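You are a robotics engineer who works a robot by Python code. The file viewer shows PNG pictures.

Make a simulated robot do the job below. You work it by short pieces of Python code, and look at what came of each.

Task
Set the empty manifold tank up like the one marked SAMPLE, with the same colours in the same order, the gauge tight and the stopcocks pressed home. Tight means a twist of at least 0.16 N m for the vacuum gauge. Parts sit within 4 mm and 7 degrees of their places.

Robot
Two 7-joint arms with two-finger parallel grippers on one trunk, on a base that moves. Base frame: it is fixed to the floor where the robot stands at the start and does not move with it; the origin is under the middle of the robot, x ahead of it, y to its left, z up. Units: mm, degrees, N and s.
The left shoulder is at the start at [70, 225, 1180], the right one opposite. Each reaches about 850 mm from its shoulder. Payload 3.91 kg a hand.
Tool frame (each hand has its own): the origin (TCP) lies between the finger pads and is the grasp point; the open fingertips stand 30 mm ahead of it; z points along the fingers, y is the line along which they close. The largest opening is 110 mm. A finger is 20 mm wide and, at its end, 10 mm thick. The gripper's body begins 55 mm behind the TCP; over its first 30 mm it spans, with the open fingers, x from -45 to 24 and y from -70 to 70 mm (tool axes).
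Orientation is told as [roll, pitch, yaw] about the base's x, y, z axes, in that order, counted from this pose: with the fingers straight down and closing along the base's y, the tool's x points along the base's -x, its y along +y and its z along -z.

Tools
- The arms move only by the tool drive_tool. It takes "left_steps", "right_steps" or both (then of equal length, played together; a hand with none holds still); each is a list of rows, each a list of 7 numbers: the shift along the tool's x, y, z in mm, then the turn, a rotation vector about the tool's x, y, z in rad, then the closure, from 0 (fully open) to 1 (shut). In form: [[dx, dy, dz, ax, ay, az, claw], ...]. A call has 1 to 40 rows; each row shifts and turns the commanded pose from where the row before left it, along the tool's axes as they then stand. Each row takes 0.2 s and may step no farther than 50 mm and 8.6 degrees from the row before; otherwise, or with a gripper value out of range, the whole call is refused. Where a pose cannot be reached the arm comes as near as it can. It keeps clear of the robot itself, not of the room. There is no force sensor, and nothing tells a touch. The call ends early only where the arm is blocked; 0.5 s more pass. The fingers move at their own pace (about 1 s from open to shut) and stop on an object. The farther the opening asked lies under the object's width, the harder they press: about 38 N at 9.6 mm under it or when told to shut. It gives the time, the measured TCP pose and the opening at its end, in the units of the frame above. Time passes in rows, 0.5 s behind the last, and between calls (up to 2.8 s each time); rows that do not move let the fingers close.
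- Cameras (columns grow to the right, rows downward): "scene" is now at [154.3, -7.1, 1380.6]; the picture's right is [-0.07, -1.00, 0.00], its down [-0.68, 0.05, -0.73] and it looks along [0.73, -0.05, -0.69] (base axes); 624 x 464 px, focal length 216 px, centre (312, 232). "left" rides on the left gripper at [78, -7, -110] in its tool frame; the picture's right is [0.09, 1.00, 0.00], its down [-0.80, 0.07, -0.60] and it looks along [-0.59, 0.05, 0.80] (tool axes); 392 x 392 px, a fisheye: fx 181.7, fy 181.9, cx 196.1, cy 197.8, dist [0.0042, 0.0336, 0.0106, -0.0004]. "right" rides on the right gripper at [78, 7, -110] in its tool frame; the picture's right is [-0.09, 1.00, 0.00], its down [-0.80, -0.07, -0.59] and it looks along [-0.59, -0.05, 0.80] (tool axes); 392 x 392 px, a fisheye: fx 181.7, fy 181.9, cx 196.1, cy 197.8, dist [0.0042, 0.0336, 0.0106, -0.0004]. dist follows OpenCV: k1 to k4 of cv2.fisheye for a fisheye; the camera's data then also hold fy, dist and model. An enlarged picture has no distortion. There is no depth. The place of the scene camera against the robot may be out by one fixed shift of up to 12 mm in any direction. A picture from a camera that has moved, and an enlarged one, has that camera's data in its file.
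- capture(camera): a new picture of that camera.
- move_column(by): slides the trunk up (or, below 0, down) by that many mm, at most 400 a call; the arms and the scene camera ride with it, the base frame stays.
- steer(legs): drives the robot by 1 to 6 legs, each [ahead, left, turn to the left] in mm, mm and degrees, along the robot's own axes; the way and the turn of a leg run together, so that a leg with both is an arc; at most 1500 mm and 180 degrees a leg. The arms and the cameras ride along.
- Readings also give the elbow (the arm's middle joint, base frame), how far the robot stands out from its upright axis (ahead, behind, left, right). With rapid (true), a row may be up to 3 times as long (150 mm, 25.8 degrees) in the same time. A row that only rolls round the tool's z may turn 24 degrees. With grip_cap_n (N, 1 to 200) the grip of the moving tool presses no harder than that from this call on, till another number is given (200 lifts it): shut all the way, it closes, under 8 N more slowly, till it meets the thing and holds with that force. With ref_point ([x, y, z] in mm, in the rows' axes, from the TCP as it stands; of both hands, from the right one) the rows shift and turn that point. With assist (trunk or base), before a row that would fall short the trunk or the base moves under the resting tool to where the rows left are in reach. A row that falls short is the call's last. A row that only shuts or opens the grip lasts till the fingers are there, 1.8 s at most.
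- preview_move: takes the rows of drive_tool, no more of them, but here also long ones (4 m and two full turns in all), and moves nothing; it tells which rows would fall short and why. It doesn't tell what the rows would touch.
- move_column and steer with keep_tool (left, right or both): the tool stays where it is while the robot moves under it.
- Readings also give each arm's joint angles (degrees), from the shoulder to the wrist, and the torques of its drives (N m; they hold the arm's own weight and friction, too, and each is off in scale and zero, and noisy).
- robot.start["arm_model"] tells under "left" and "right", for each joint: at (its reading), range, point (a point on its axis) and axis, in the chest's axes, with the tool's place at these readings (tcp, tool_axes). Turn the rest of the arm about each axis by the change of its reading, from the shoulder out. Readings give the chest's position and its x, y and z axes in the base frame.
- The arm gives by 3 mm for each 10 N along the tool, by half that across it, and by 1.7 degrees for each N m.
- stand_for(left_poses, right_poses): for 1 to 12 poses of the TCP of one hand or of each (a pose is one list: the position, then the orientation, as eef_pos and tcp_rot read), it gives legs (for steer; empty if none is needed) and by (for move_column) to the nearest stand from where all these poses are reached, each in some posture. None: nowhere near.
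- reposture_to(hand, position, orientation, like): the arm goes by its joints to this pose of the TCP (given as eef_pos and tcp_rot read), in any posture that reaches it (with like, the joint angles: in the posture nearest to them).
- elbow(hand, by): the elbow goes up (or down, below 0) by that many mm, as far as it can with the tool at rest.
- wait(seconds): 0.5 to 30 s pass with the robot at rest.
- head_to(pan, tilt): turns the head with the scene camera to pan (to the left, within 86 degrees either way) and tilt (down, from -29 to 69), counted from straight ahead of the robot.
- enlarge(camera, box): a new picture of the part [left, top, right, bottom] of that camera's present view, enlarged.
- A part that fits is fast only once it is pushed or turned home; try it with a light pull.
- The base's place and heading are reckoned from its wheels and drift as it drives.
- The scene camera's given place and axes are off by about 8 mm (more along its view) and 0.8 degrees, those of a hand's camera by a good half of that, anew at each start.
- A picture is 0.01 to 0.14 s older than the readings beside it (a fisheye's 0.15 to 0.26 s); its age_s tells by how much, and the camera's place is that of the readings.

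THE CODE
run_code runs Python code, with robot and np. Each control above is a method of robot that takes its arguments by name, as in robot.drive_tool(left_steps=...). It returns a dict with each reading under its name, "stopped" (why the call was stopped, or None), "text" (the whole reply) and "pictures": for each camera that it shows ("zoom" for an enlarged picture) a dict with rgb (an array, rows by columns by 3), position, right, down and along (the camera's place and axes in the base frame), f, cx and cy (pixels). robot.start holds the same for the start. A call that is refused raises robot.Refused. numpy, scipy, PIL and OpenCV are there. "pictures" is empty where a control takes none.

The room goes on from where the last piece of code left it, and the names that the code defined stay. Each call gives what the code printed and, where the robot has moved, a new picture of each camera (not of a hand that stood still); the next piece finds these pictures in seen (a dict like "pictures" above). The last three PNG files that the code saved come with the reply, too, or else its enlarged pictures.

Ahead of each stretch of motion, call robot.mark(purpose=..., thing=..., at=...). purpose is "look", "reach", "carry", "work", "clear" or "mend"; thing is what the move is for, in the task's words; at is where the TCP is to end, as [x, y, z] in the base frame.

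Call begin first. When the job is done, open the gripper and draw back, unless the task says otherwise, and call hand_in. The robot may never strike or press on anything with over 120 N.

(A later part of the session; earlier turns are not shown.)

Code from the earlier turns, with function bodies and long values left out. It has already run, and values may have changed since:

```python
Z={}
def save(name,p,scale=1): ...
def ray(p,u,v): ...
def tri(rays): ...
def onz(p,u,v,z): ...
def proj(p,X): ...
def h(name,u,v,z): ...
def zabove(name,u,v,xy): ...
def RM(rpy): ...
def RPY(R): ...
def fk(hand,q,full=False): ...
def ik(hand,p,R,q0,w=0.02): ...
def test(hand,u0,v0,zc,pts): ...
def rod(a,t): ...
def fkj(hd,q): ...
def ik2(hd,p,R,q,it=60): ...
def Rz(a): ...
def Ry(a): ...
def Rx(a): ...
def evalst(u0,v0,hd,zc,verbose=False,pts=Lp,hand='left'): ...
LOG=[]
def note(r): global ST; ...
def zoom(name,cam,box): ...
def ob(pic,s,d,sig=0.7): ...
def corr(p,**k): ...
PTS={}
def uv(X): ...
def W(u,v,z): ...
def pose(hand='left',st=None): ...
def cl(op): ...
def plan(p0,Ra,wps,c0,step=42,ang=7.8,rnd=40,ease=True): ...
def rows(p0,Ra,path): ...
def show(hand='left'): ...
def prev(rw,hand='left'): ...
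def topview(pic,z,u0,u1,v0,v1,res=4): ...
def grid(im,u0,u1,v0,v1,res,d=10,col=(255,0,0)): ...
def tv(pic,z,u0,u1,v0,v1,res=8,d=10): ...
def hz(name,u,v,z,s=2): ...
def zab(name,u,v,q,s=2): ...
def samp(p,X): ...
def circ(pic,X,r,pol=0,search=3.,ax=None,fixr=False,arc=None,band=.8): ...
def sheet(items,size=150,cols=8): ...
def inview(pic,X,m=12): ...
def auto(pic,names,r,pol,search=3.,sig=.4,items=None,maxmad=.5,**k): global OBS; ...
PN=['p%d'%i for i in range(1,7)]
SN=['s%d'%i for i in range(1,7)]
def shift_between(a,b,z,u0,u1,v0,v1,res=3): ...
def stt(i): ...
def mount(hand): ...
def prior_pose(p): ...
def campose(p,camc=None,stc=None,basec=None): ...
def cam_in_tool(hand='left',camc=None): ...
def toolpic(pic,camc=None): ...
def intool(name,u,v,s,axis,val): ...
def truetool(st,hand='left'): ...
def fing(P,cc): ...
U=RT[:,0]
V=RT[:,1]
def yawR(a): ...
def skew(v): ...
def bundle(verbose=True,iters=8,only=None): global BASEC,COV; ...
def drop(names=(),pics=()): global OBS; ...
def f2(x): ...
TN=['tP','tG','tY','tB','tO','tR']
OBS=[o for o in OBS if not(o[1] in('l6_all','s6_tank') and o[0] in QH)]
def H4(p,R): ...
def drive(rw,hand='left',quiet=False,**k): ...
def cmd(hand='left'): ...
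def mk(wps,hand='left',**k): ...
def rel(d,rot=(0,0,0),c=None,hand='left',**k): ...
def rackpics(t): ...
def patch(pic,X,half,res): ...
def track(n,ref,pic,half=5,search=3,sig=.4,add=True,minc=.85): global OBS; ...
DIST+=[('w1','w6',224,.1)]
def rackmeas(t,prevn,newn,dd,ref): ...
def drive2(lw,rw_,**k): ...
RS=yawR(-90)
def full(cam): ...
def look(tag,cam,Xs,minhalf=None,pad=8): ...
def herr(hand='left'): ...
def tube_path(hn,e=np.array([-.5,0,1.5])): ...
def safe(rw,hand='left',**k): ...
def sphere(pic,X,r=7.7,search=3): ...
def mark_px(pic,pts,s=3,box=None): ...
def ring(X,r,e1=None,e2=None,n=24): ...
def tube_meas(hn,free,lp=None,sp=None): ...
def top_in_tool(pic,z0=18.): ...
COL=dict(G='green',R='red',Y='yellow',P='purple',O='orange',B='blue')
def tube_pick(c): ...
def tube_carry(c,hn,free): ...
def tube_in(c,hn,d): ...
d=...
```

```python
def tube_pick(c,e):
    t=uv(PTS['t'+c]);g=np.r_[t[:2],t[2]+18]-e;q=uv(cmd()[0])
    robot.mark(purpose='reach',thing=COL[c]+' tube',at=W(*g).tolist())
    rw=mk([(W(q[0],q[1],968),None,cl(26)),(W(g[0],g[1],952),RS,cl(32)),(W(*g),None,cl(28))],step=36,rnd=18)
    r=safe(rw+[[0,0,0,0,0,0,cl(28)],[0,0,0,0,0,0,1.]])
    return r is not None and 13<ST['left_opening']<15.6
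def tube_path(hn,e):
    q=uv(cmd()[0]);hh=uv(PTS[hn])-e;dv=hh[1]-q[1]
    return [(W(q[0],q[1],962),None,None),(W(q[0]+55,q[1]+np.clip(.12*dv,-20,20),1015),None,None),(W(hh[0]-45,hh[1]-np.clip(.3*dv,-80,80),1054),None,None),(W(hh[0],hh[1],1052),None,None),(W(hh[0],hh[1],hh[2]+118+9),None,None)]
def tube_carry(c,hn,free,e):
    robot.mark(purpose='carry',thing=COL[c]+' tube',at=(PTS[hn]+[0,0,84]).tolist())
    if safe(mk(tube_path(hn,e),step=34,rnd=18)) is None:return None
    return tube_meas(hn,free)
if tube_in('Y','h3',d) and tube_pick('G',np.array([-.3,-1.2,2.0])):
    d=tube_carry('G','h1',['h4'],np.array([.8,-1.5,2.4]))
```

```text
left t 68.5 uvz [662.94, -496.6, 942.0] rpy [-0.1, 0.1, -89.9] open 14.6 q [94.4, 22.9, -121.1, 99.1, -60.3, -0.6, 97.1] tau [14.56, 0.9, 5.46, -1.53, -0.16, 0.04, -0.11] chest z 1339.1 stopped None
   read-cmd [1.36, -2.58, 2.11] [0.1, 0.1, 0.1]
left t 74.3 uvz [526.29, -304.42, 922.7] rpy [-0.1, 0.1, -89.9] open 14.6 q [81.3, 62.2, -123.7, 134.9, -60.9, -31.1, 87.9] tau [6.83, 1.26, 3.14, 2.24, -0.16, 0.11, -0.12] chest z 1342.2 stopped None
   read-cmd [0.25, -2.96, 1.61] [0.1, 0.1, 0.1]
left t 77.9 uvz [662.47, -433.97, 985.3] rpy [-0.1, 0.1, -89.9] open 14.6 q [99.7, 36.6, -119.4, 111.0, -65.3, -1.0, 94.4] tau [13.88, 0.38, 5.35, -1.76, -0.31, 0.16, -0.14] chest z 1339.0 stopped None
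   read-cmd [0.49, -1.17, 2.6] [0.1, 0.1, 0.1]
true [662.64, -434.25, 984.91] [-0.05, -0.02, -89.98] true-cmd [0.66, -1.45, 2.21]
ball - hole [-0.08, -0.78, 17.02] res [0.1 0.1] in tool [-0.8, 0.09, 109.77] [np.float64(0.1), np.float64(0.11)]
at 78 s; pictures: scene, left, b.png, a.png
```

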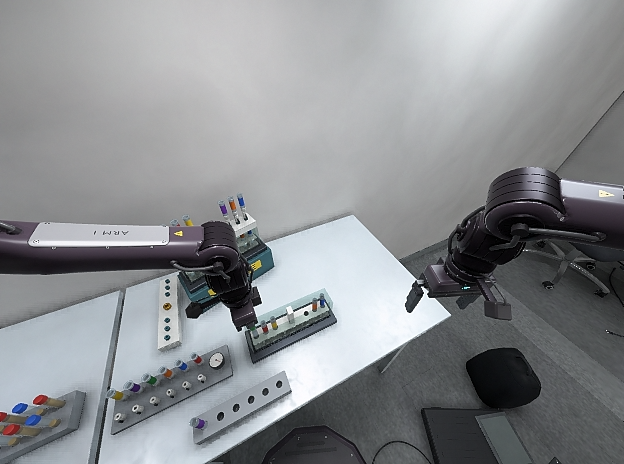

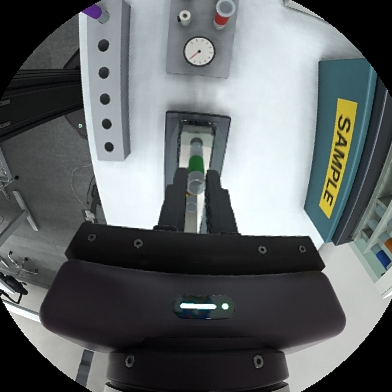

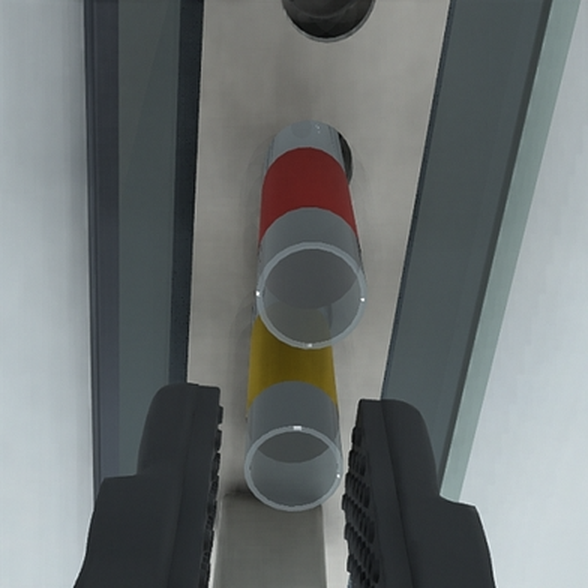

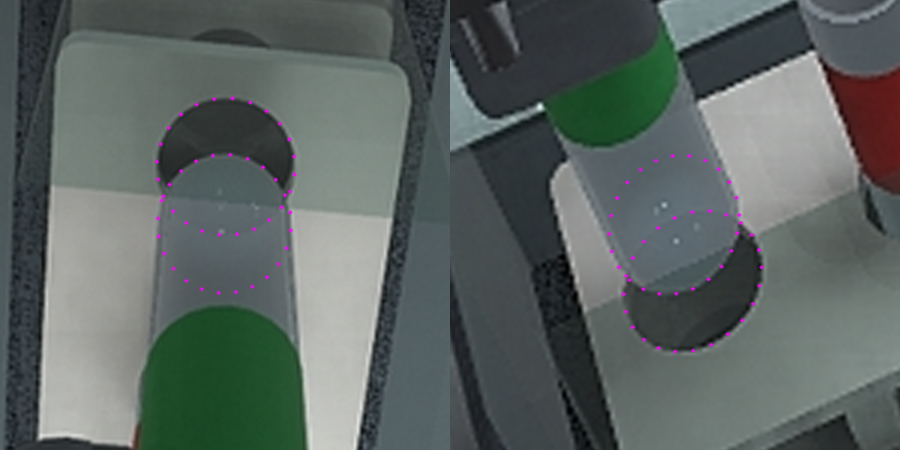

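```python
d4=None
if tube_in('G','h1',d) and tube_pick('P',np.array([.2,-2.2,1.6])):
    d4=tube_carry('P','h4',[],np.array([.8,-2,2.4]))
```

```text
left t 79.7 uvz [661.88, -433.3, 943.6] rpy [-0.1, 0.1, -89.9] open 14.6 q [94.2, 35.1, -121.3, 107.2, -61.4, -5.0, 92.0] tau [13.14, 0.15, 5.07, -1.26, -0.07, 0.09, -0.13] chest z 1339.0 stopped None
   read-cmd [-0.17, -1.28, 3.51] [0.1, 0.1, 0.1]
left t 85.8 uvz [525.37, -264.25, 925.7] rpy [0.0, 0.2, -89.9] open 14.4 q [79.0, 75.0, -122.8, 136.5, -59.1, -32.2, 75.4] tau [4.25, 1.52, 2.04, 2.04, -0.07, 0.21, -0.08] chest z 1342.8 stopped None
   read-cmd [-0.35, -1.68, 4.02] [0.2, 0.0, 0.1]
left t 90.4 uvz [661.03, -598.51, 983.6] rpy [-0.0, 0.1, -89.9] open 14.4 q [97.5, 5.8, -117.7, 83.8, -63.9, 10.0, 100.7] tau [15.94, 1.72, 5.4, -2.82, -0.12, 0.1, -0.14] chest z 1337.9 stopped None
   read-cmd [0.27, -2.18, 0.93] [0.1, 0.0, 0.1]
true [660.5, -598.38, 983.16] [-0.0, 0.01, -90.04] true-cmd [-0.26, -2.06, 0.5]
ball - hole [-1.22, -0.24, 15.21] res [0.2 0.2] in tool [-0.22, -0.13, 109.87] [np.float64(0.1), np.float64(0.12)]
at 90 s; pictures: scene, left, b.png, a.png
```

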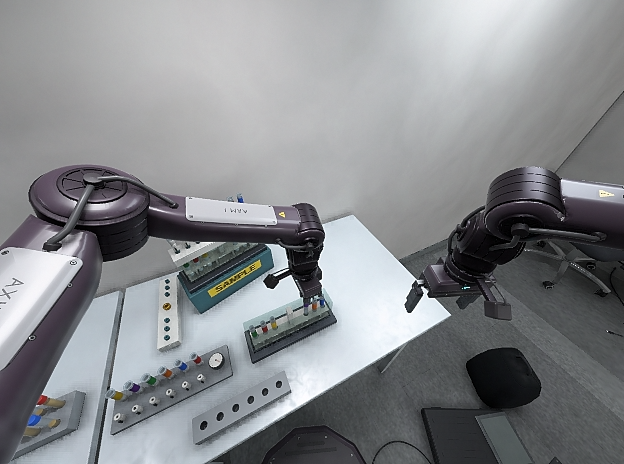

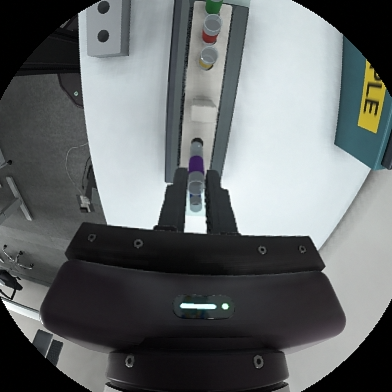

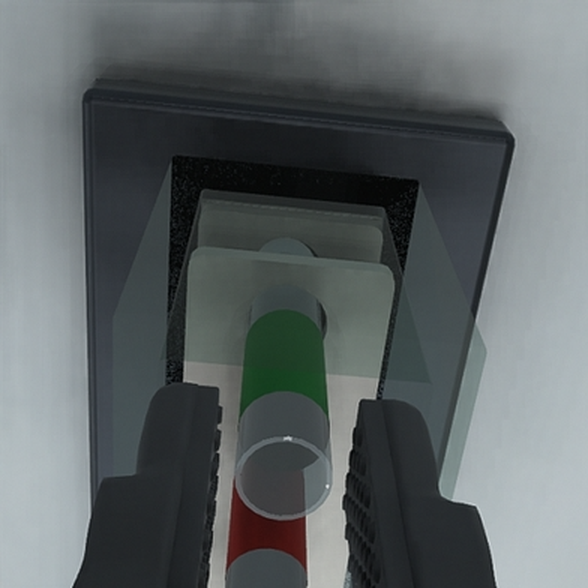

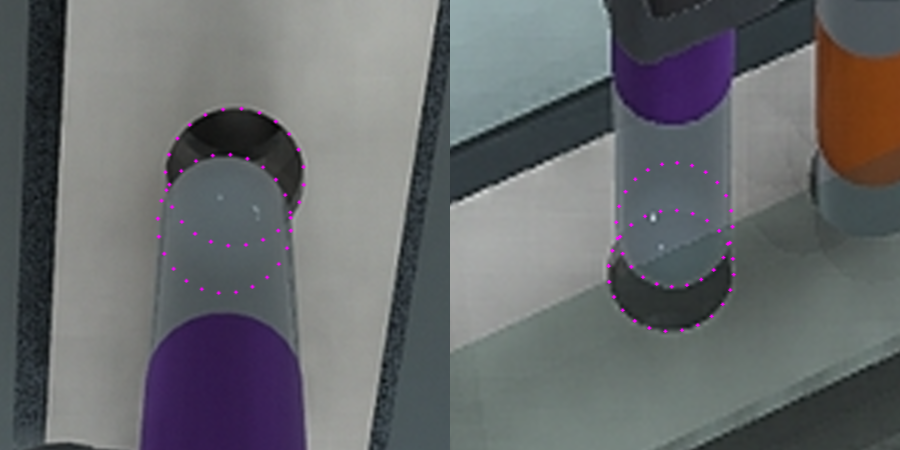

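```python
ok=tube_in('P','h4',d4)
n1=look('lid','scene',[PTS['p1']-30*U,PTS['p6']+30*U,PTS['p3']-110*V,PTS['p3']+40*V],pad=6);save('a',Z[n1],2)
n2=look('hand','scene',[pose()[0]+[0,0,150],pose()[0]-[0,0,100]],pad=30);save('c',Z[n2],2)
```

```text
left t 92.1 uvz [661.82, -596.56, 943.7] rpy [-0.0, 0.1, -89.9] open 14.4 q [92.8, 4.2, -119.8, 79.9, -61.2, 7.6, 99.1] tau [15.68, 0.96, 5.41, -2.31, -0.07, -0.03, -0.07] chest z 1337.9 stopped None
   read-cmd [0.08, -0.48, 1.9] [0.1, 0.0, 0.1]
at 93 s; pictures: scene, left, b.png, a.png, c.png
```

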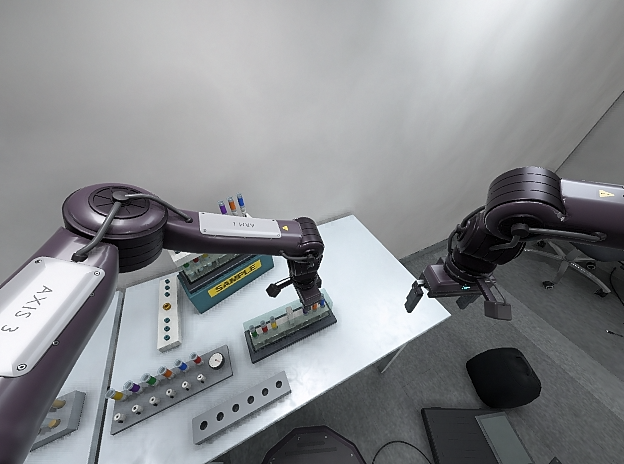

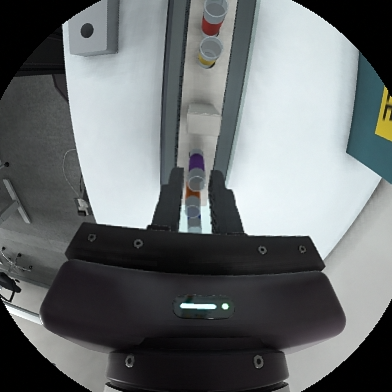

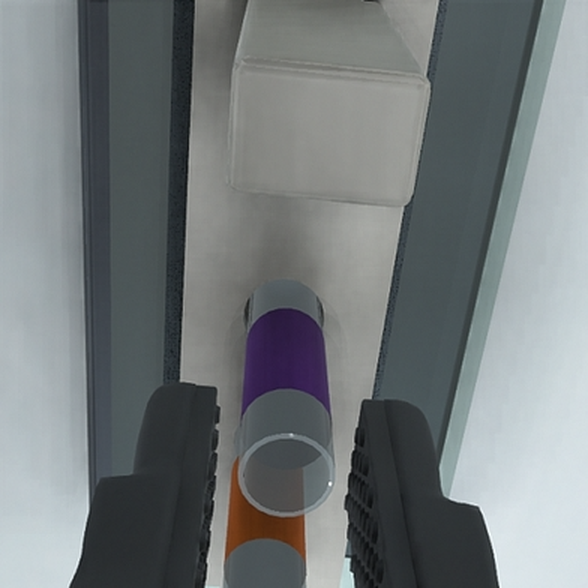

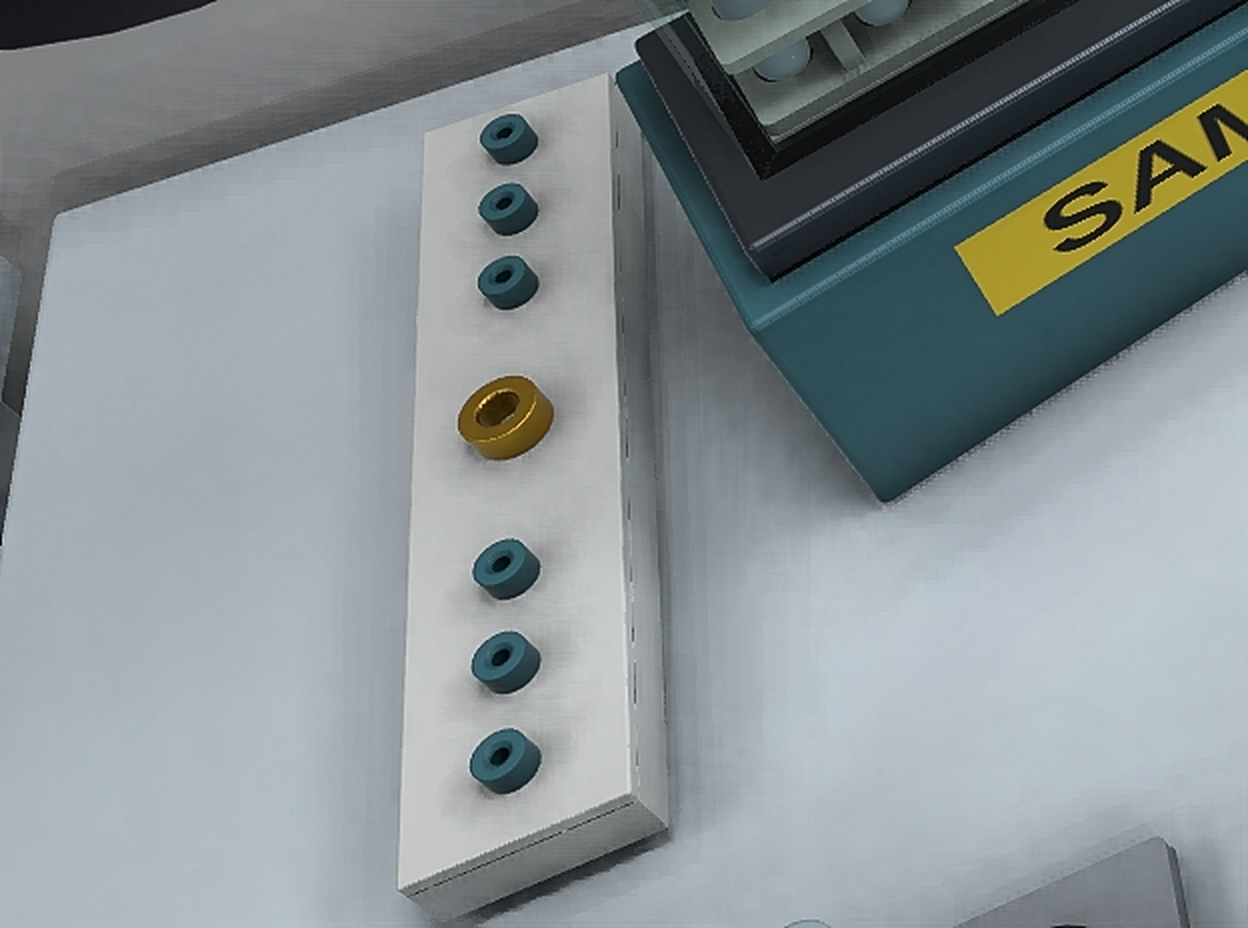

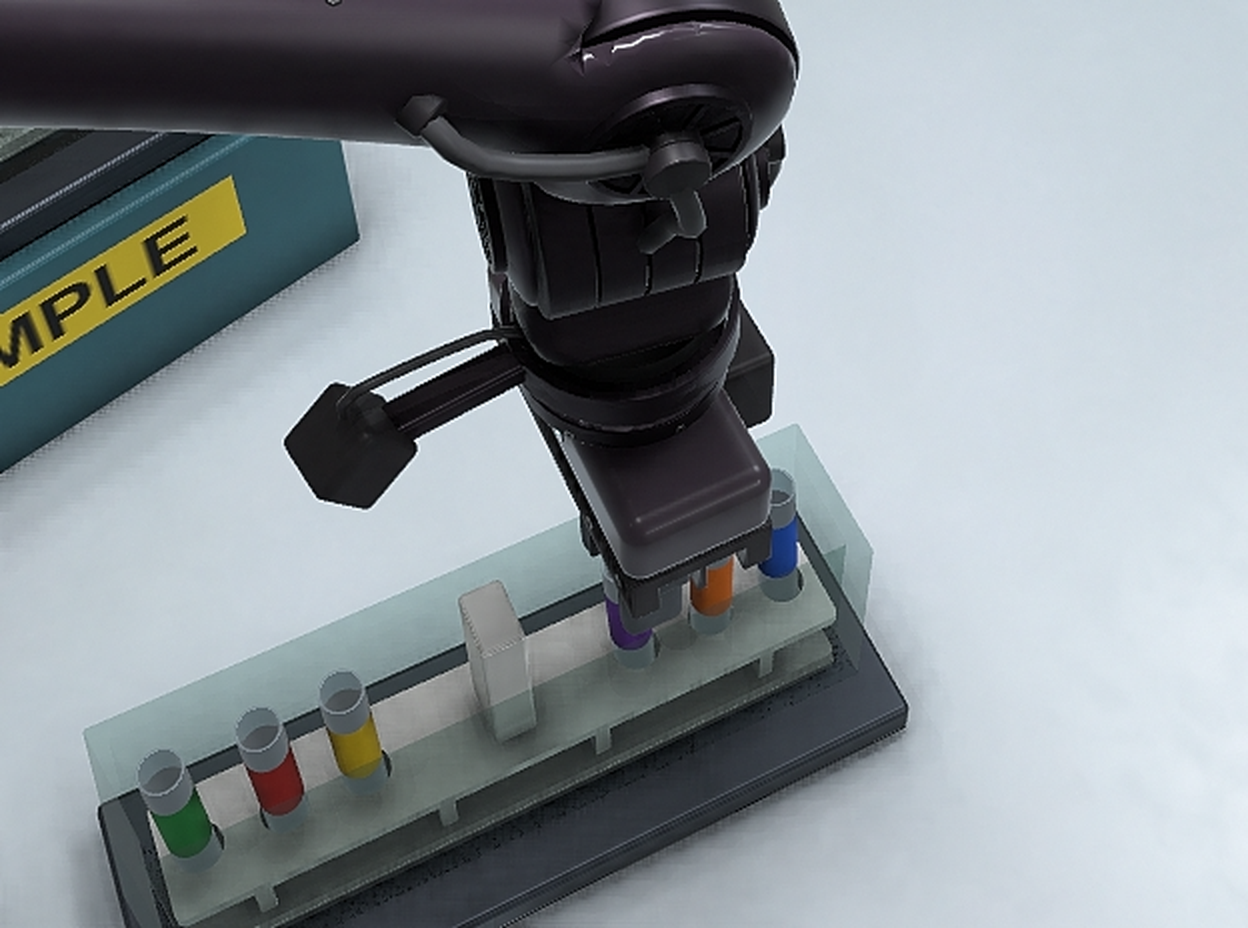

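```python
auto(n1,PN,2.5,1,2,sig=.4)
ob(n1,2,dict(lNR=(632,792),lNL=(399,888),lFL=(426,132),lFR=(610,73),sT1=(754,329),sT2=(616,73),sB1=(752,249),sB2=(636,40)))
ob('plinth',2,dict(sT1=(342,574),sT2=(100,411),sB1=(341,486),sB2=(139,355)),1.0)
bundle(verbose=False)
for n in ['lNR','lNL','lFL','lFR','sT1','sT2','sB1','sB2','p1','p6','pb']:print(n,f2(uv(PTS[n])))
print('skirt bottom',zab(n1,668,830,uv(PTS['lNR'])))
p=toolpic('f0left')
for (u,v) in [(72,222),(60,245),(42,290),(40,310),(312,238),(326,268),(345,320)]:
    o,d_=ray(p,u,v);print((u,v),o+d_*(22-o[0])/d_[0])
```

```text
lNR [765.94, -216.04, 832.78]
lNL [766.63, -158.75, 833.04]
lFL [1032.32, -159.8, 831.7]
lFR [1033.44, -216.25, 829.37]
sT1 [844.57, -279.82, 907.59]
sT2 [958.68, -246.78, 906.53]
sB1 [857.95, -286.59, 925.6]
sB2 [951.93, -259.32, 924.87]
p1 [786.9, -187.03, 842.01]
p6 [1010.9, -188.22, 841.48]
pb [900.27, -188.18, 844.02]
skirt bottom [ 765.4 -215.2  806.8]
(72, 222) [ 22.  -61.8 -55.5]
(60, 245) [ 22.  -60.3 -69.7]
(42, 290) [ 22.  -56.9 -90.6]
(40, 310) [ 22.  -53.7 -97.4]
(312, 238) [ 22.   57.4 -55.5]
(326, 268) [ 22.   56.2 -74. ]
(345, 320) [ 22.   53.4 -98.1]
at 93 s; pictures: none, as the robot has not moved
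```

```python
lc=uv(np.mean([PTS[n] for n in PN],0));lyaw=np.degrees(np.arctan2(*(uv(PTS['p6']-PTS['p1'])[[1,0]])));print(lc,lyaw)
RL=yawR(-180+lyaw)
q=uv(cmd()[0]);e=np.array([.5,-1.,2.])
robot.mark(purpose='reach',thing='lid',at=W(lc[0],lc[1],842).tolist())
rw=mk([(W(q[0],q[1],982),None,cl(26)),(W(715,-280,975),yawR(-130),cl(70)),(W(870,-184,925),RL,cl(78)),(W(*(np.r_[lc[:2],882]-e)),RL,cl(78))],step=42,rnd=22)
r=safe(rw,grip_cap_n=200)
a=look('lid','left',[PTS['p4'],PTS['p6'],PTS['pb']],pad=14);save('a',Z[a],2)
```

```text
[ 898.8 -187.6  841.8] -0.30445295287992225
left t 98.4 uvz [897.43, -187.97, 880.6] rpy [0.1, -0.1, 179.6] open 78.4 q [82.1, 44.5, -124.7, 50.2, -53.7, 19.6, -54.3] tau [15.63, 1.82, 2.71, -4.51, -0.04, 0.14, -0.1] chest z 1337.0 stopped None
   read-cmd [-0.89, -1.33, 0.6] [-0.1, 0.1, -0.1]
at 98 s; pictures: scene, left, a.png
```

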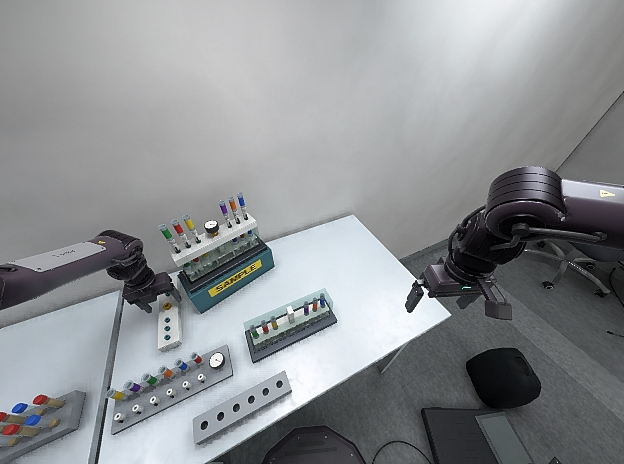

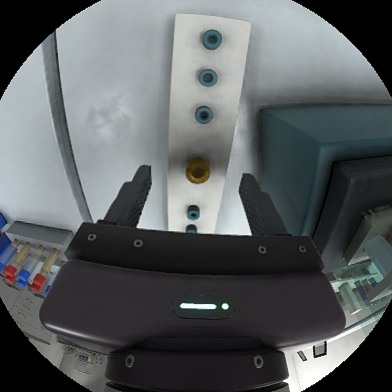

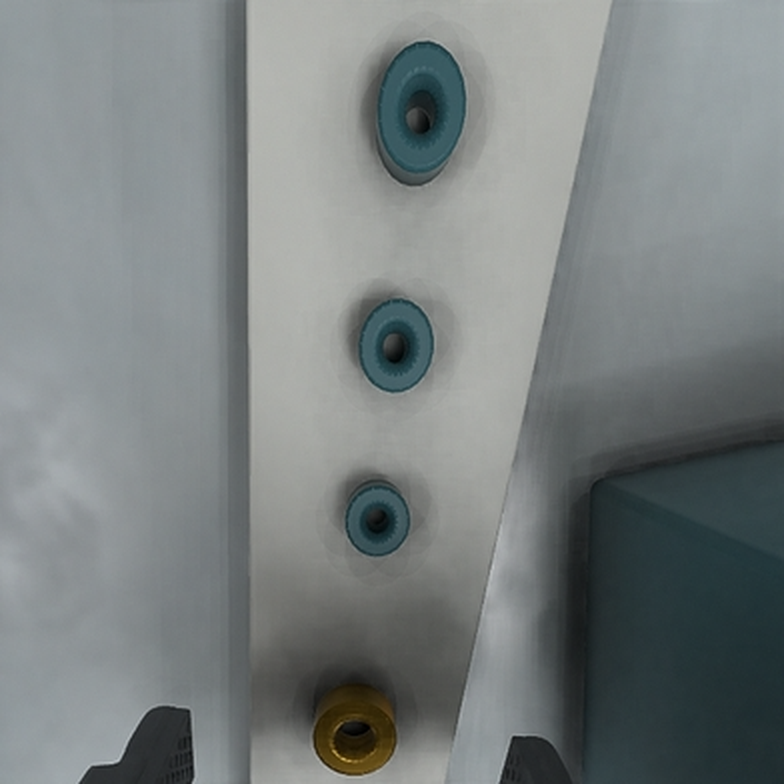

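```python
PT=['P%d'%i for i in range(1,7)]
for a_,b_ in zip(PN,PT):PTS[b_]=PTS[a_]+[0,0,1.2]
PTS['PB']=np.mean([PTS[n] for n in PT],0)+[0,0,1]
a1=look('a','left',[PTS['P4'],PTS['P5']],pad=14);a2=look('b','left',[PTS['PB'],PTS['P3']],pad=14);a3=look('c','left',[PTS['P6']],pad=14)
s1=look('lid','scene',[PTS['P1'],PTS['P4']]);s2=look('tray','scene',[PTS['s1'],PTS['s6']])
it=[]
for pic in (a1,a2,a3,s1,'s6_lid','s12_lid',n1,'s1_lid','l1_lid','lidrack'): auto(pic,PT,6.6,0,2,items=it,sig=.35,band=.6)
auto('l3_rack',['P1','P6'],6.6,0,2,items=it,sig=.4,band=.6)
for pic in (a2,s1,'s6_lid',n1,'l3_h','s1_lid','l1_lid'): auto(pic,['PB'],10.,0,2,items=it,sig=.4,band=.6)
auto(s2,SN,2.45,1,2,sig=.4)
save('a',sheet(it,120,10));save('b',Z[a2],3)
```

```text
skip s37_lid P5 (np.float64(10.42), np.float64(0.32))
skip s37_lid P6 (np.float64(14.65), np.float64(0.22))
at 98 s; pictures: a.png, b.png
```

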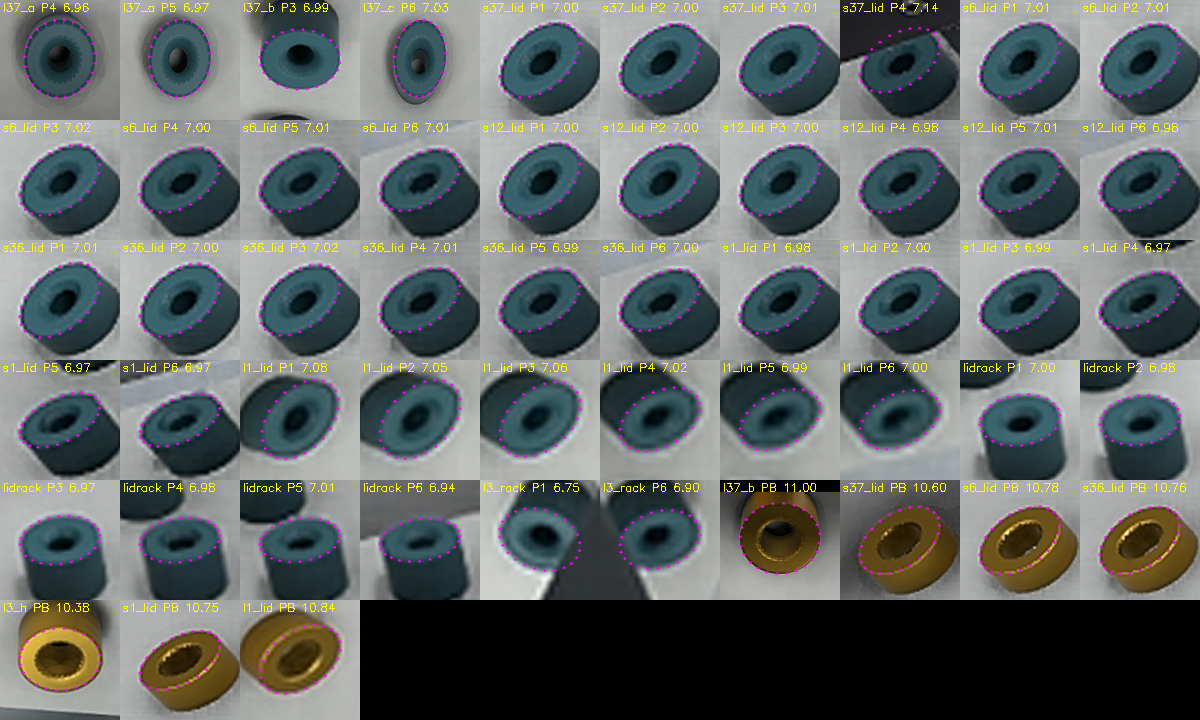

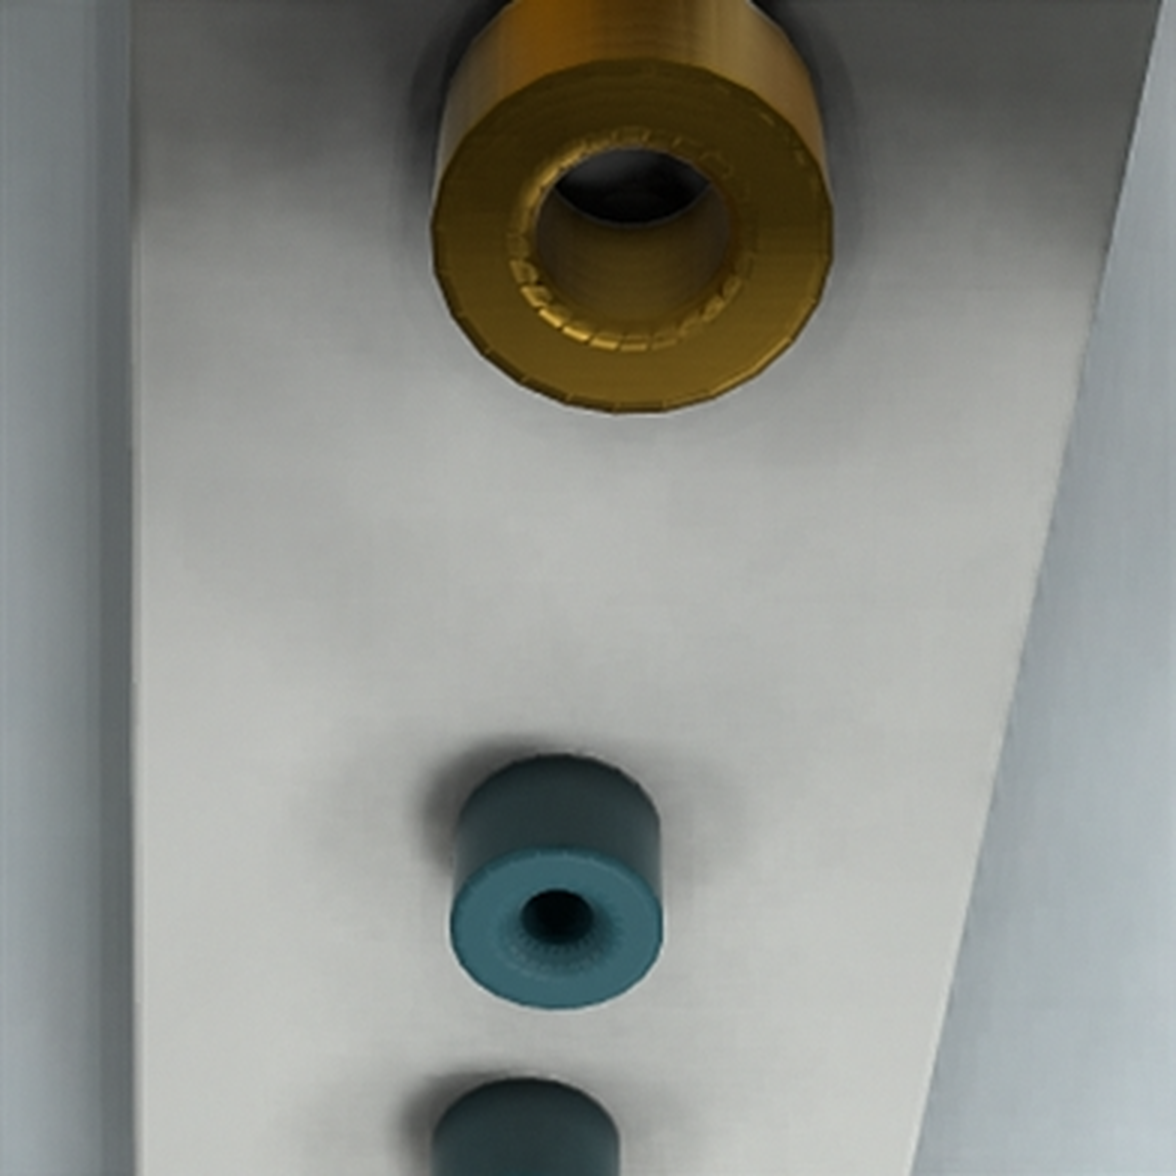

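```python
OBS=[o for o in OBS if not((o[1]==s1 and o[0]=='P4') or (o[1]=='l3_rack' and o[0] in PT) or (o[1]=='l3_h' and o[0]=='PB'))]
DIST+=[('P1','P6',224,.1),('P4','P6',60,.1),('P3','P4',104,.1)]
bundle()
for n in PT+['PB']:print(n,f2(uv(PTS[n])))
e=herr();lc=uv(np.mean([PTS[n] for n in PT],0))
r=drive(mk([(W(*(np.r_[lc[:2],866]-e)),None,cl(74)),(W(*(np.r_[lc[:2],842.5]-e)),None,cl(70))],step=16,rnd=6)+[[0,0,0,0,0,0,cl(70)],[0,0,0,0,0,0,1.]])
```

```text
('scene', [-7.51, 6.79, 6.63, -0.34, -0.06, -0.14]) ('left', [-0.06, -2.33, 1.22, 0.41, -0.07, -0.17]) ('right', [7.4, -1.1, -9.4, -0.05, -0.07, 0.15])
l37_a 2 rms 0.05 worst P4 [ 0.  -0.1] stc [-0.45, -0.15, 0.23, -0.02, -0.01, -0.01]
l37_b 2 rms 0.03 worst P3 [-0.   0.1] stc [-0.45, -0.15, 0.23, -0.02, -0.01, -0.01]
l37_c 1 rms 0.04 worst P6 [0.  0.1] stc [-0.45, -0.15, 0.23, -0.02, -0.01, -0.01]
s37_lid 4 rms 0.15 worst PB [-0.3  0.2] stc [0.03, -0.07, 0.12, -0.0, -0.01, -0.0]
s37_tray 6 rms 0.14 worst s2 [-0.2 -0.1] stc [0.03, -0.07, 0.12, -0.0, -0.01, -0.0]
P1 [787.26, -186.87, 842.76]
P2 [817.25, -187.05, 842.72]
P3 [847.27, -187.2, 842.59]
P4 [951.24, -187.79, 842.41]
P5 [981.24, -187.96, 842.35]
P6 [1011.27, -188.1, 842.24]
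PB [899.31, -187.5, 844.75]
true [897.23, -186.46, 880.54] [-0.05, -0.14, 179.52] true-cmd [-1.08, 0.18, 0.54]
left t 100.6 uvz [899.8, -189.58, 844.4] rpy [0.2, -0.2, 179.5] open 57.8 q [75.8, 39.6, -124.7, 41.6, -50.0, 22.6, -54.4] tau [16.07, 3.23, 1.94, -4.79, 0.15, -0.13, -0.06] chest z 1337.0 stopped None
   read-cmd [-0.54, -1.9, 2.44] [-0.2, 0.2, -0.2]
at 101 s; pictures: scene, left
```

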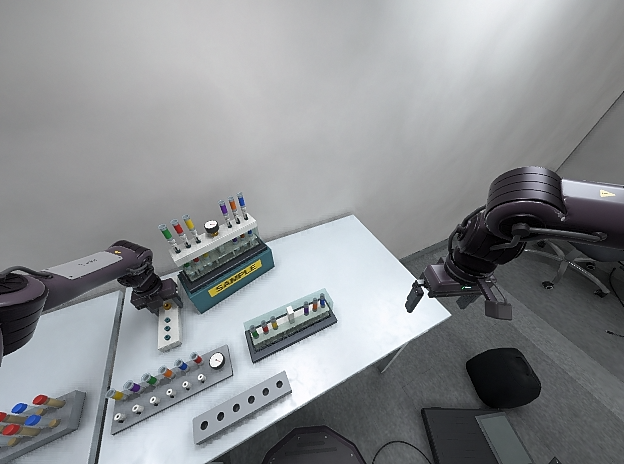

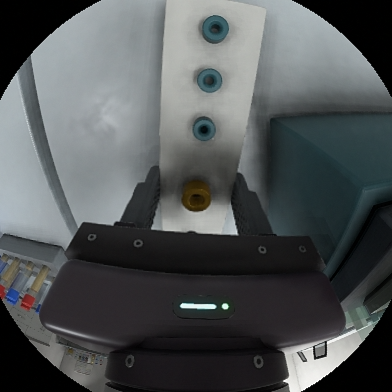

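```python
kc=uv(PTS['kTFR']+PTS['kTBL'])/2;kyaw=-np.degrees(np.arctan2(*(uv(PTS['kTBL']-PTS['kTBR'])[:2])));print(kc,kyaw)
q=uv(cmd()[0]);e=np.array([0,-1.5,2.])
RK=yawR(-90+kyaw)
robot.mark(purpose='carry',thing='lid',at=W(kc[0],kc[1],949).tolist())
rw=mk([(W(q[0]-3,q[1]+3,935),None,None),(W(800,-212,985),yawR(-162),None),(W(700,-340,994),yawR(-112),None),(W(kc[0],kc[1]+1.5,990),RK,None),(W(*(np.r_[kc[:2],975]-e)),RK,None)],step=36,ang=7,rnd=45)
r=safe(rw)
a=look('lid','left',[PTS['kTBL']+[0,0,30],PTS['kTBL']-57*U+[0,0,30],pose()[0]],pad=14);save('a',Z[a],2)
s=look('lid','scene',[PTS['kFL'],PTS['kFR'],PTS['kTBL']+[0,0,50],PTS['kTBR']+[0,0,50]],pad=6);save('b',Z[s],2)
r_=look('lid','right',[PTS['kFL'],PTS['kFR'],PTS['kTBL']+[0,0,50],PTS['kTBR']+[0,0,50]],pad=6);save('c',Z[r_],3)
```

```text
[ 662.5 -546.1  911. ] -0.2691957008414608
left t 106.0 uvz [664.26, -545.67, 976.2] rpy [-0.3, -0.1, -90.0] open 57.8 q [92.1, 17.8, -110.9, 92.4, -69.4, 1.2, 96.6] tau [16.77, 0.57, 6.76, -1.92, -0.11, 0.12, -0.08] chest z 1336.6 stopped None
   read-cmd [1.72, -1.1, 3.2] [-0.1, 0.3, 0.27]
at 106 s; pictures: scene, left, a.png, b.png, c.png
```

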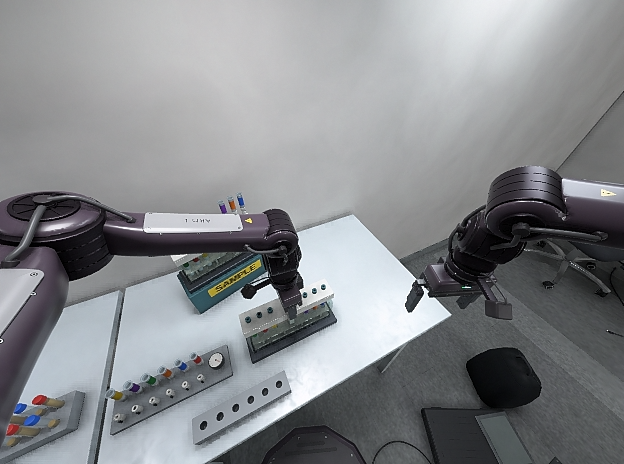

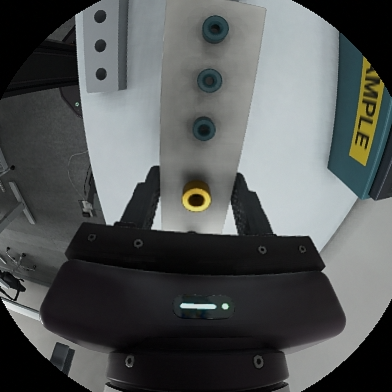

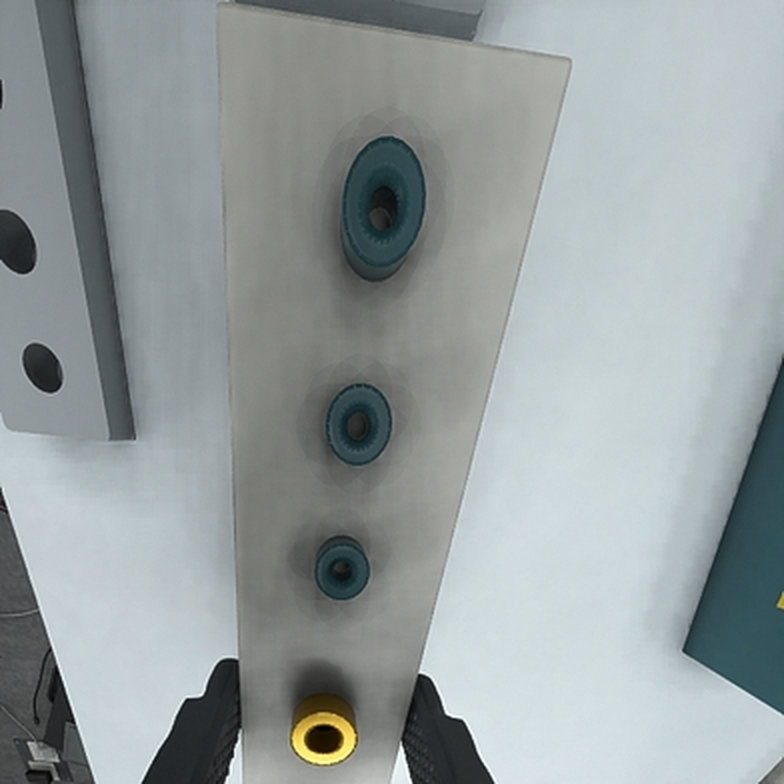

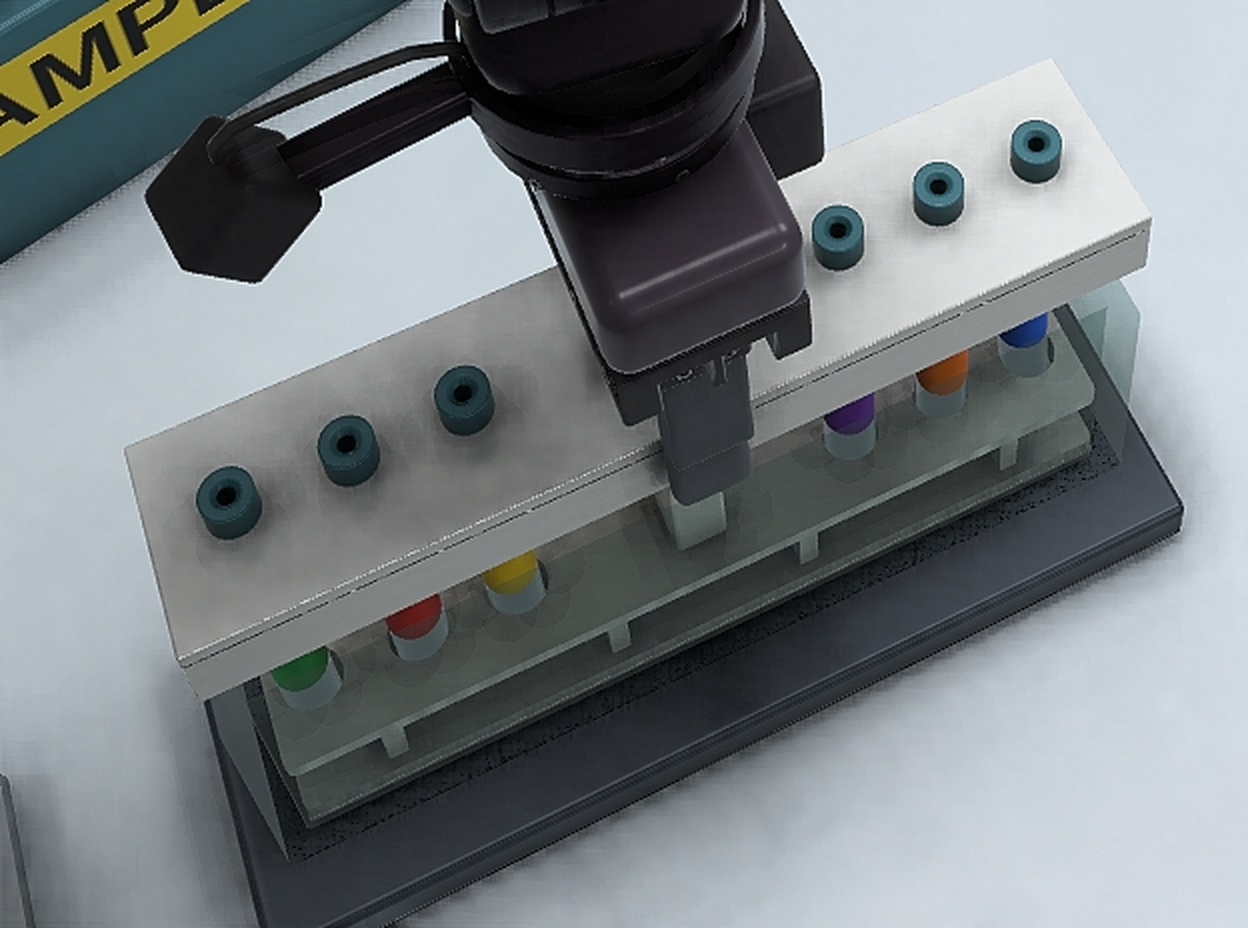

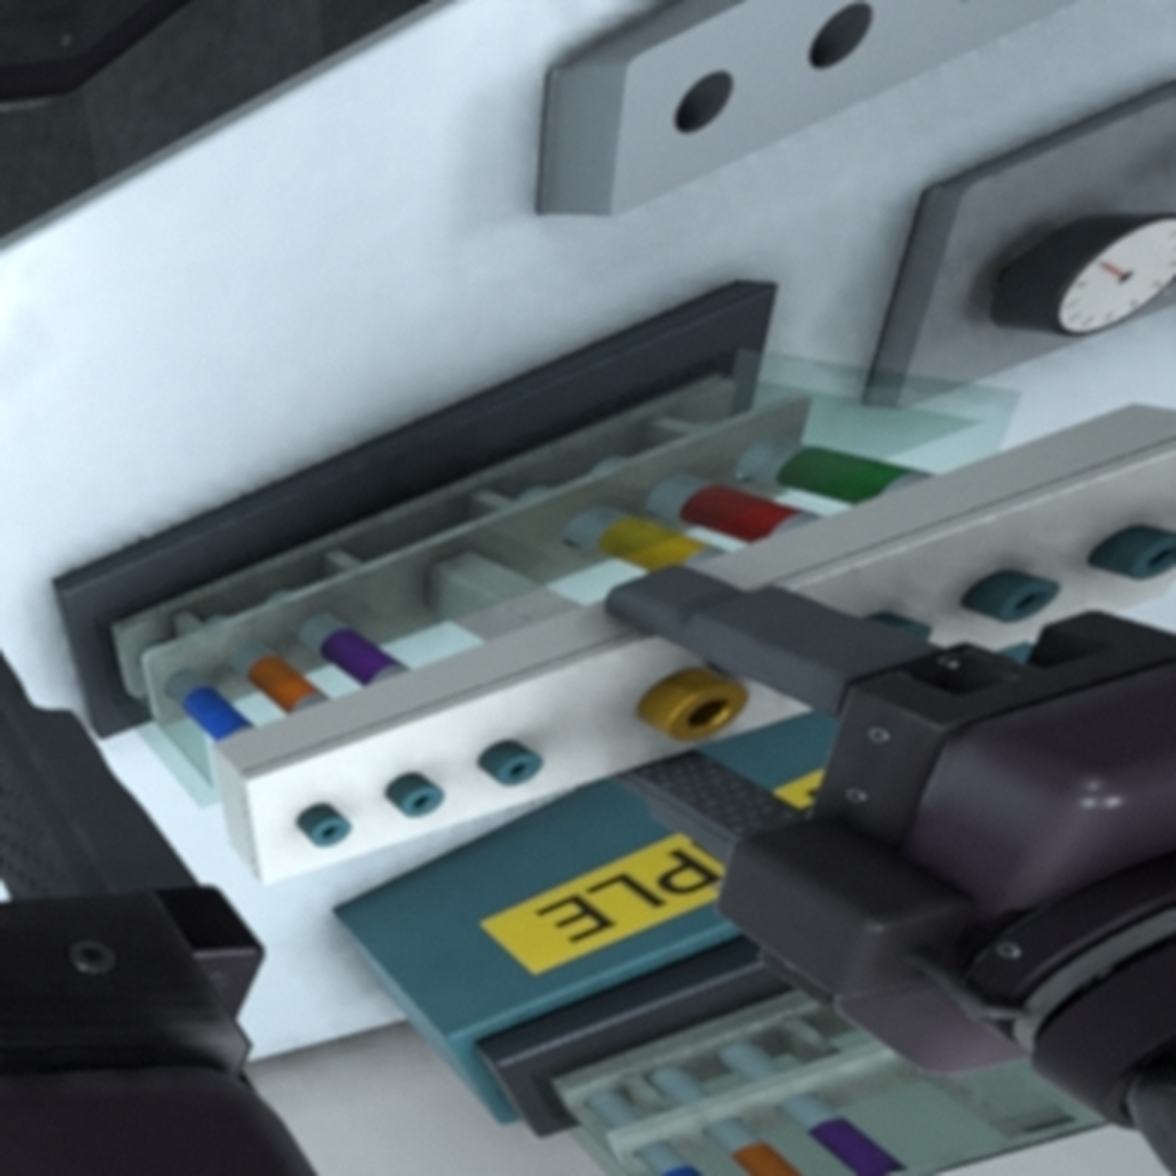

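```python
BH=['b%d'%i for i in range(1,7)]
for a_,b_ in zip(TN,BH):PTS[b_]=np.r_[PTS[a_][:2],834.5]
def lidmeas(tag,guess,first=False,refs=None):
    """ports of the lid, left to right, as new points"""
    N=['%s%d'%(tag,i) for i in range(1,7)]
    for n,X in zip(N,guess):PTS[n]=X
    it=[]
    l1=look('a','left',[PTS[N[1]],PTS[N[2]]],pad=14);l2=look('c','left',[PTS[N[0]]],pad=14);lb=look('b','left',[PTS['b5'],PTS['b6']],pad=14)
    sl=look('l','scene',[PTS[N[0]],PTS[N[2]],PTS['kFL']]);sr=look('r','scene',[PTS[N[3]],PTS[N[5]],PTS['kFR']]);sb=look('b','scene',[PTS['b1'],PTS['b6']]);st_=look('tray','scene',[PTS['s1'],PTS['s6']])
    rr_=look('r','right',[PTS[N[3]],PTS[N[5]],PTS['kTBR'],PTS['kTFR']]);rb=look('b','right',[PTS['b6'],PTS['g'],PTS['kTBL']-57*U])
    for pic,ns in((l1,N[1:3]),(l2,N[:1]),(sl,N[:3]),(sr,N[3:]),(rr_,N[3:])):auto(pic,ns,7.,0,3,items=it,sig=.3 if pic[0]!='r' else .6,band=.6,fixr=True)
    for pic in(lb,sb,rb):auto(pic,BH,8.5,1,3,items=it,sig=.3)
    auto(st_,SN,2.45,1,2,sig=.4)
    DIST.extend([(N[0],N[5],224,.1),(N[0],N[2],60,.1),(N[3],N[5],60,.1)])
    return N,it,dict(sl=sl,sr=sr,rr=rr_,rb=rb)
def lidrep(N):
    X=uv(np.array([PTS[n] for n in N]));c=X.mean(0);sl=np.polyfit(X[:,1]-c[1],X,1)[0]
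    kc=uv(PTS['kTFR']+PTS['kTBL']+PTS['kTBR']+PTS['kTFL'])/4;kk=uv(PTS['kTBL']-PTS['kTBR']+PTS['kTFL']-PTS['kTFR'])
    print('lid',f2(c),'du,dz over 224',f2(sl[[0,2]]*224),'tank',f2(kc),'du,dz',f2(kk[[0,2]]/kk[1]*224));return c,sl,kc
P,R=pose();g=[P+R@[x,0,1.5] for x in(112,82,52,-52,-82,-112)]
NA,it,pics=lidmeas('A',g);save('a',sheet(it,120,10))
ob(s,2,dict(kTFR=(1140,312),kFL=(289,861),kFR=(1120,462)),.7);ob(r_,3,dict(kTFL=(1021,391),kTBR=(206,806),g=(1124,276)),.7)
ob('r6_tank',3,dict(kTFL=(904,538)),.7);ob('r1_tubes',3,dict(kTFL=(532,1097)),.7);ob('l14_t',3,dict(kTFL=(290,88),kTBL=(950,158)),.8);ob('l15_t',2,dict(kTFL=(132,107),kTBL=(707,171)),.8)
PTS['kTFL']=PTS['kTBL']-57.5*U
bundle();lidrep(NA);e=herr()
for n in ['kTFL','kTFR','kTBL','kTBR']:print(n,f2(uv(PTS[n])))
```

```text
('scene', [-7.33, 6.71, 6.76, -0.34, -0.07, -0.13]) ('left', [-0.04, -2.45, 1.11, 0.37, -0.07, -0.19]) ('right', [6.98, -0.59, -9.88, -0.05, -0.08, 0.11])
l39_a 2 rms 0.02 worst A3 [-0. -0.] stc [-0.9, -0.5, -0.11, -0.06, -0.0, -0.08]
l39_c 1 rms 0.01 worst A1 [ 0. -0.] stc [-0.9, -0.5, -0.11, -0.06, -0.0, -0.08]
s39_l 3 rms 0.08 worst A3 [ 0.1 -0.1] stc [0.2, 0.19, 0.26, -0.03, 0.02, 0.05]
s39_r 3 rms 0.04 worst A4 [0.  0.1] stc [0.2, 0.19, 0.26, -0.03, 0.02, 0.05]
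r39_r 3 rms 0.17 worst A4 [-0.1  0.4] stc [-0.66, 0.31, -0.33, 0.0, 0.0, -0.02]
l39_b 2 rms 0.05 worst b5 [-0.   0.1] stc [-0.9, -0.5, -0.11, -0.06, -0.0, -0.08]
s39_b 5 rms 0.06 worst b5 [-0.1 -0. ] stc [0.2, 0.19, 0.26, -0.03, 0.02, 0.05]
r39_b 5 rms 0.10 worst b6 [-0.2 -0.2] stc [-0.66, 0.31, -0.33, 0.0, 0.0, -0.02]
s39_tray 6 rms 0.15 worst s2 [-0.3  0.2] stc [0.2, 0.19, 0.26, -0.03, 0.02, 0.05]
s39_lid 3 rms 0.49 worst kFL [0.6 0.6] stc [0.2, 0.19, 0.26, -0.03, 0.02, 0.05]
r39_lid 3 rms 0.52 worst kTBR [-0.9  0.5] stc [-0.66, 0.31, -0.33, 0.0, 0.0, -0.02]
lid [662.47, -545.91, 973.64] du,dz over 224 [-0.64, 1.12] tank [662.56, -545.69, 911.24] du,dz [0.86, -0.23]
true [662.48, -545.48, 975.25] [-0.36, -0.27, -90.02] true-cmd [-0.06, -0.91, 2.25]
kTFL [634.35, -413.02, 911.21]
kTFR [633.37, -678.52, 911.1]
kTBL [691.79, -413.62, 911.01]
kTBR [690.74, -677.59, 911.65]
at 106 s; pictures: a.png
```

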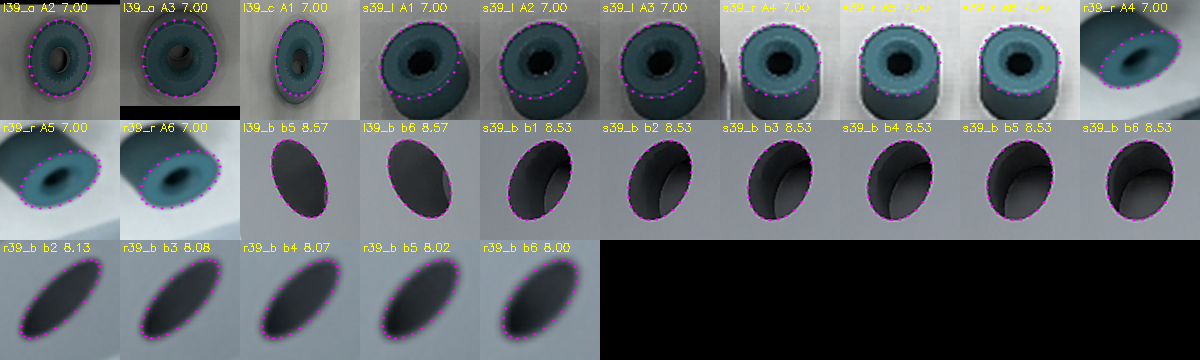

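```python
r=drive(rel((0,0,-17.5),(-.3,0,-.45),step=7))
NB,it,pics=lidmeas('B',[PTS[n]+[0,0,-17.5] for n in NA]);bundle(verbose=False);lidrep(NB);e=herr()
save('a',Z[pics['rr']],2);save('b',Z[pics['sr']],1.5)
```

```text
left t 107.1 uvz [664.31, -546.34, 958.1] rpy [0.1, -0.2, -90.4] open 57.8 q [90.3, 17.0, -112.0, 90.8, -67.8, -0.3, 95.4] tau [16.45, 0.4, 7.03, -1.8, -0.12, 0.08, -0.1] chest z 1336.6 stopped None
   read-cmd [1.77, -1.77, 2.6] [0.1, -0.1, 0.32]
lid [662.57, -546.66, 956.76] du,dz over 224 [1.59, 0.43] tank [662.61, -545.69, 911.19] du,dz [0.81, -0.25]
true [662.44, -546.2, 957.93] [0.0, -0.18, -90.66] true-cmd [-0.1, -1.63, 2.43]
at 107 s; pictures: scene, left, a.png, b.png
```

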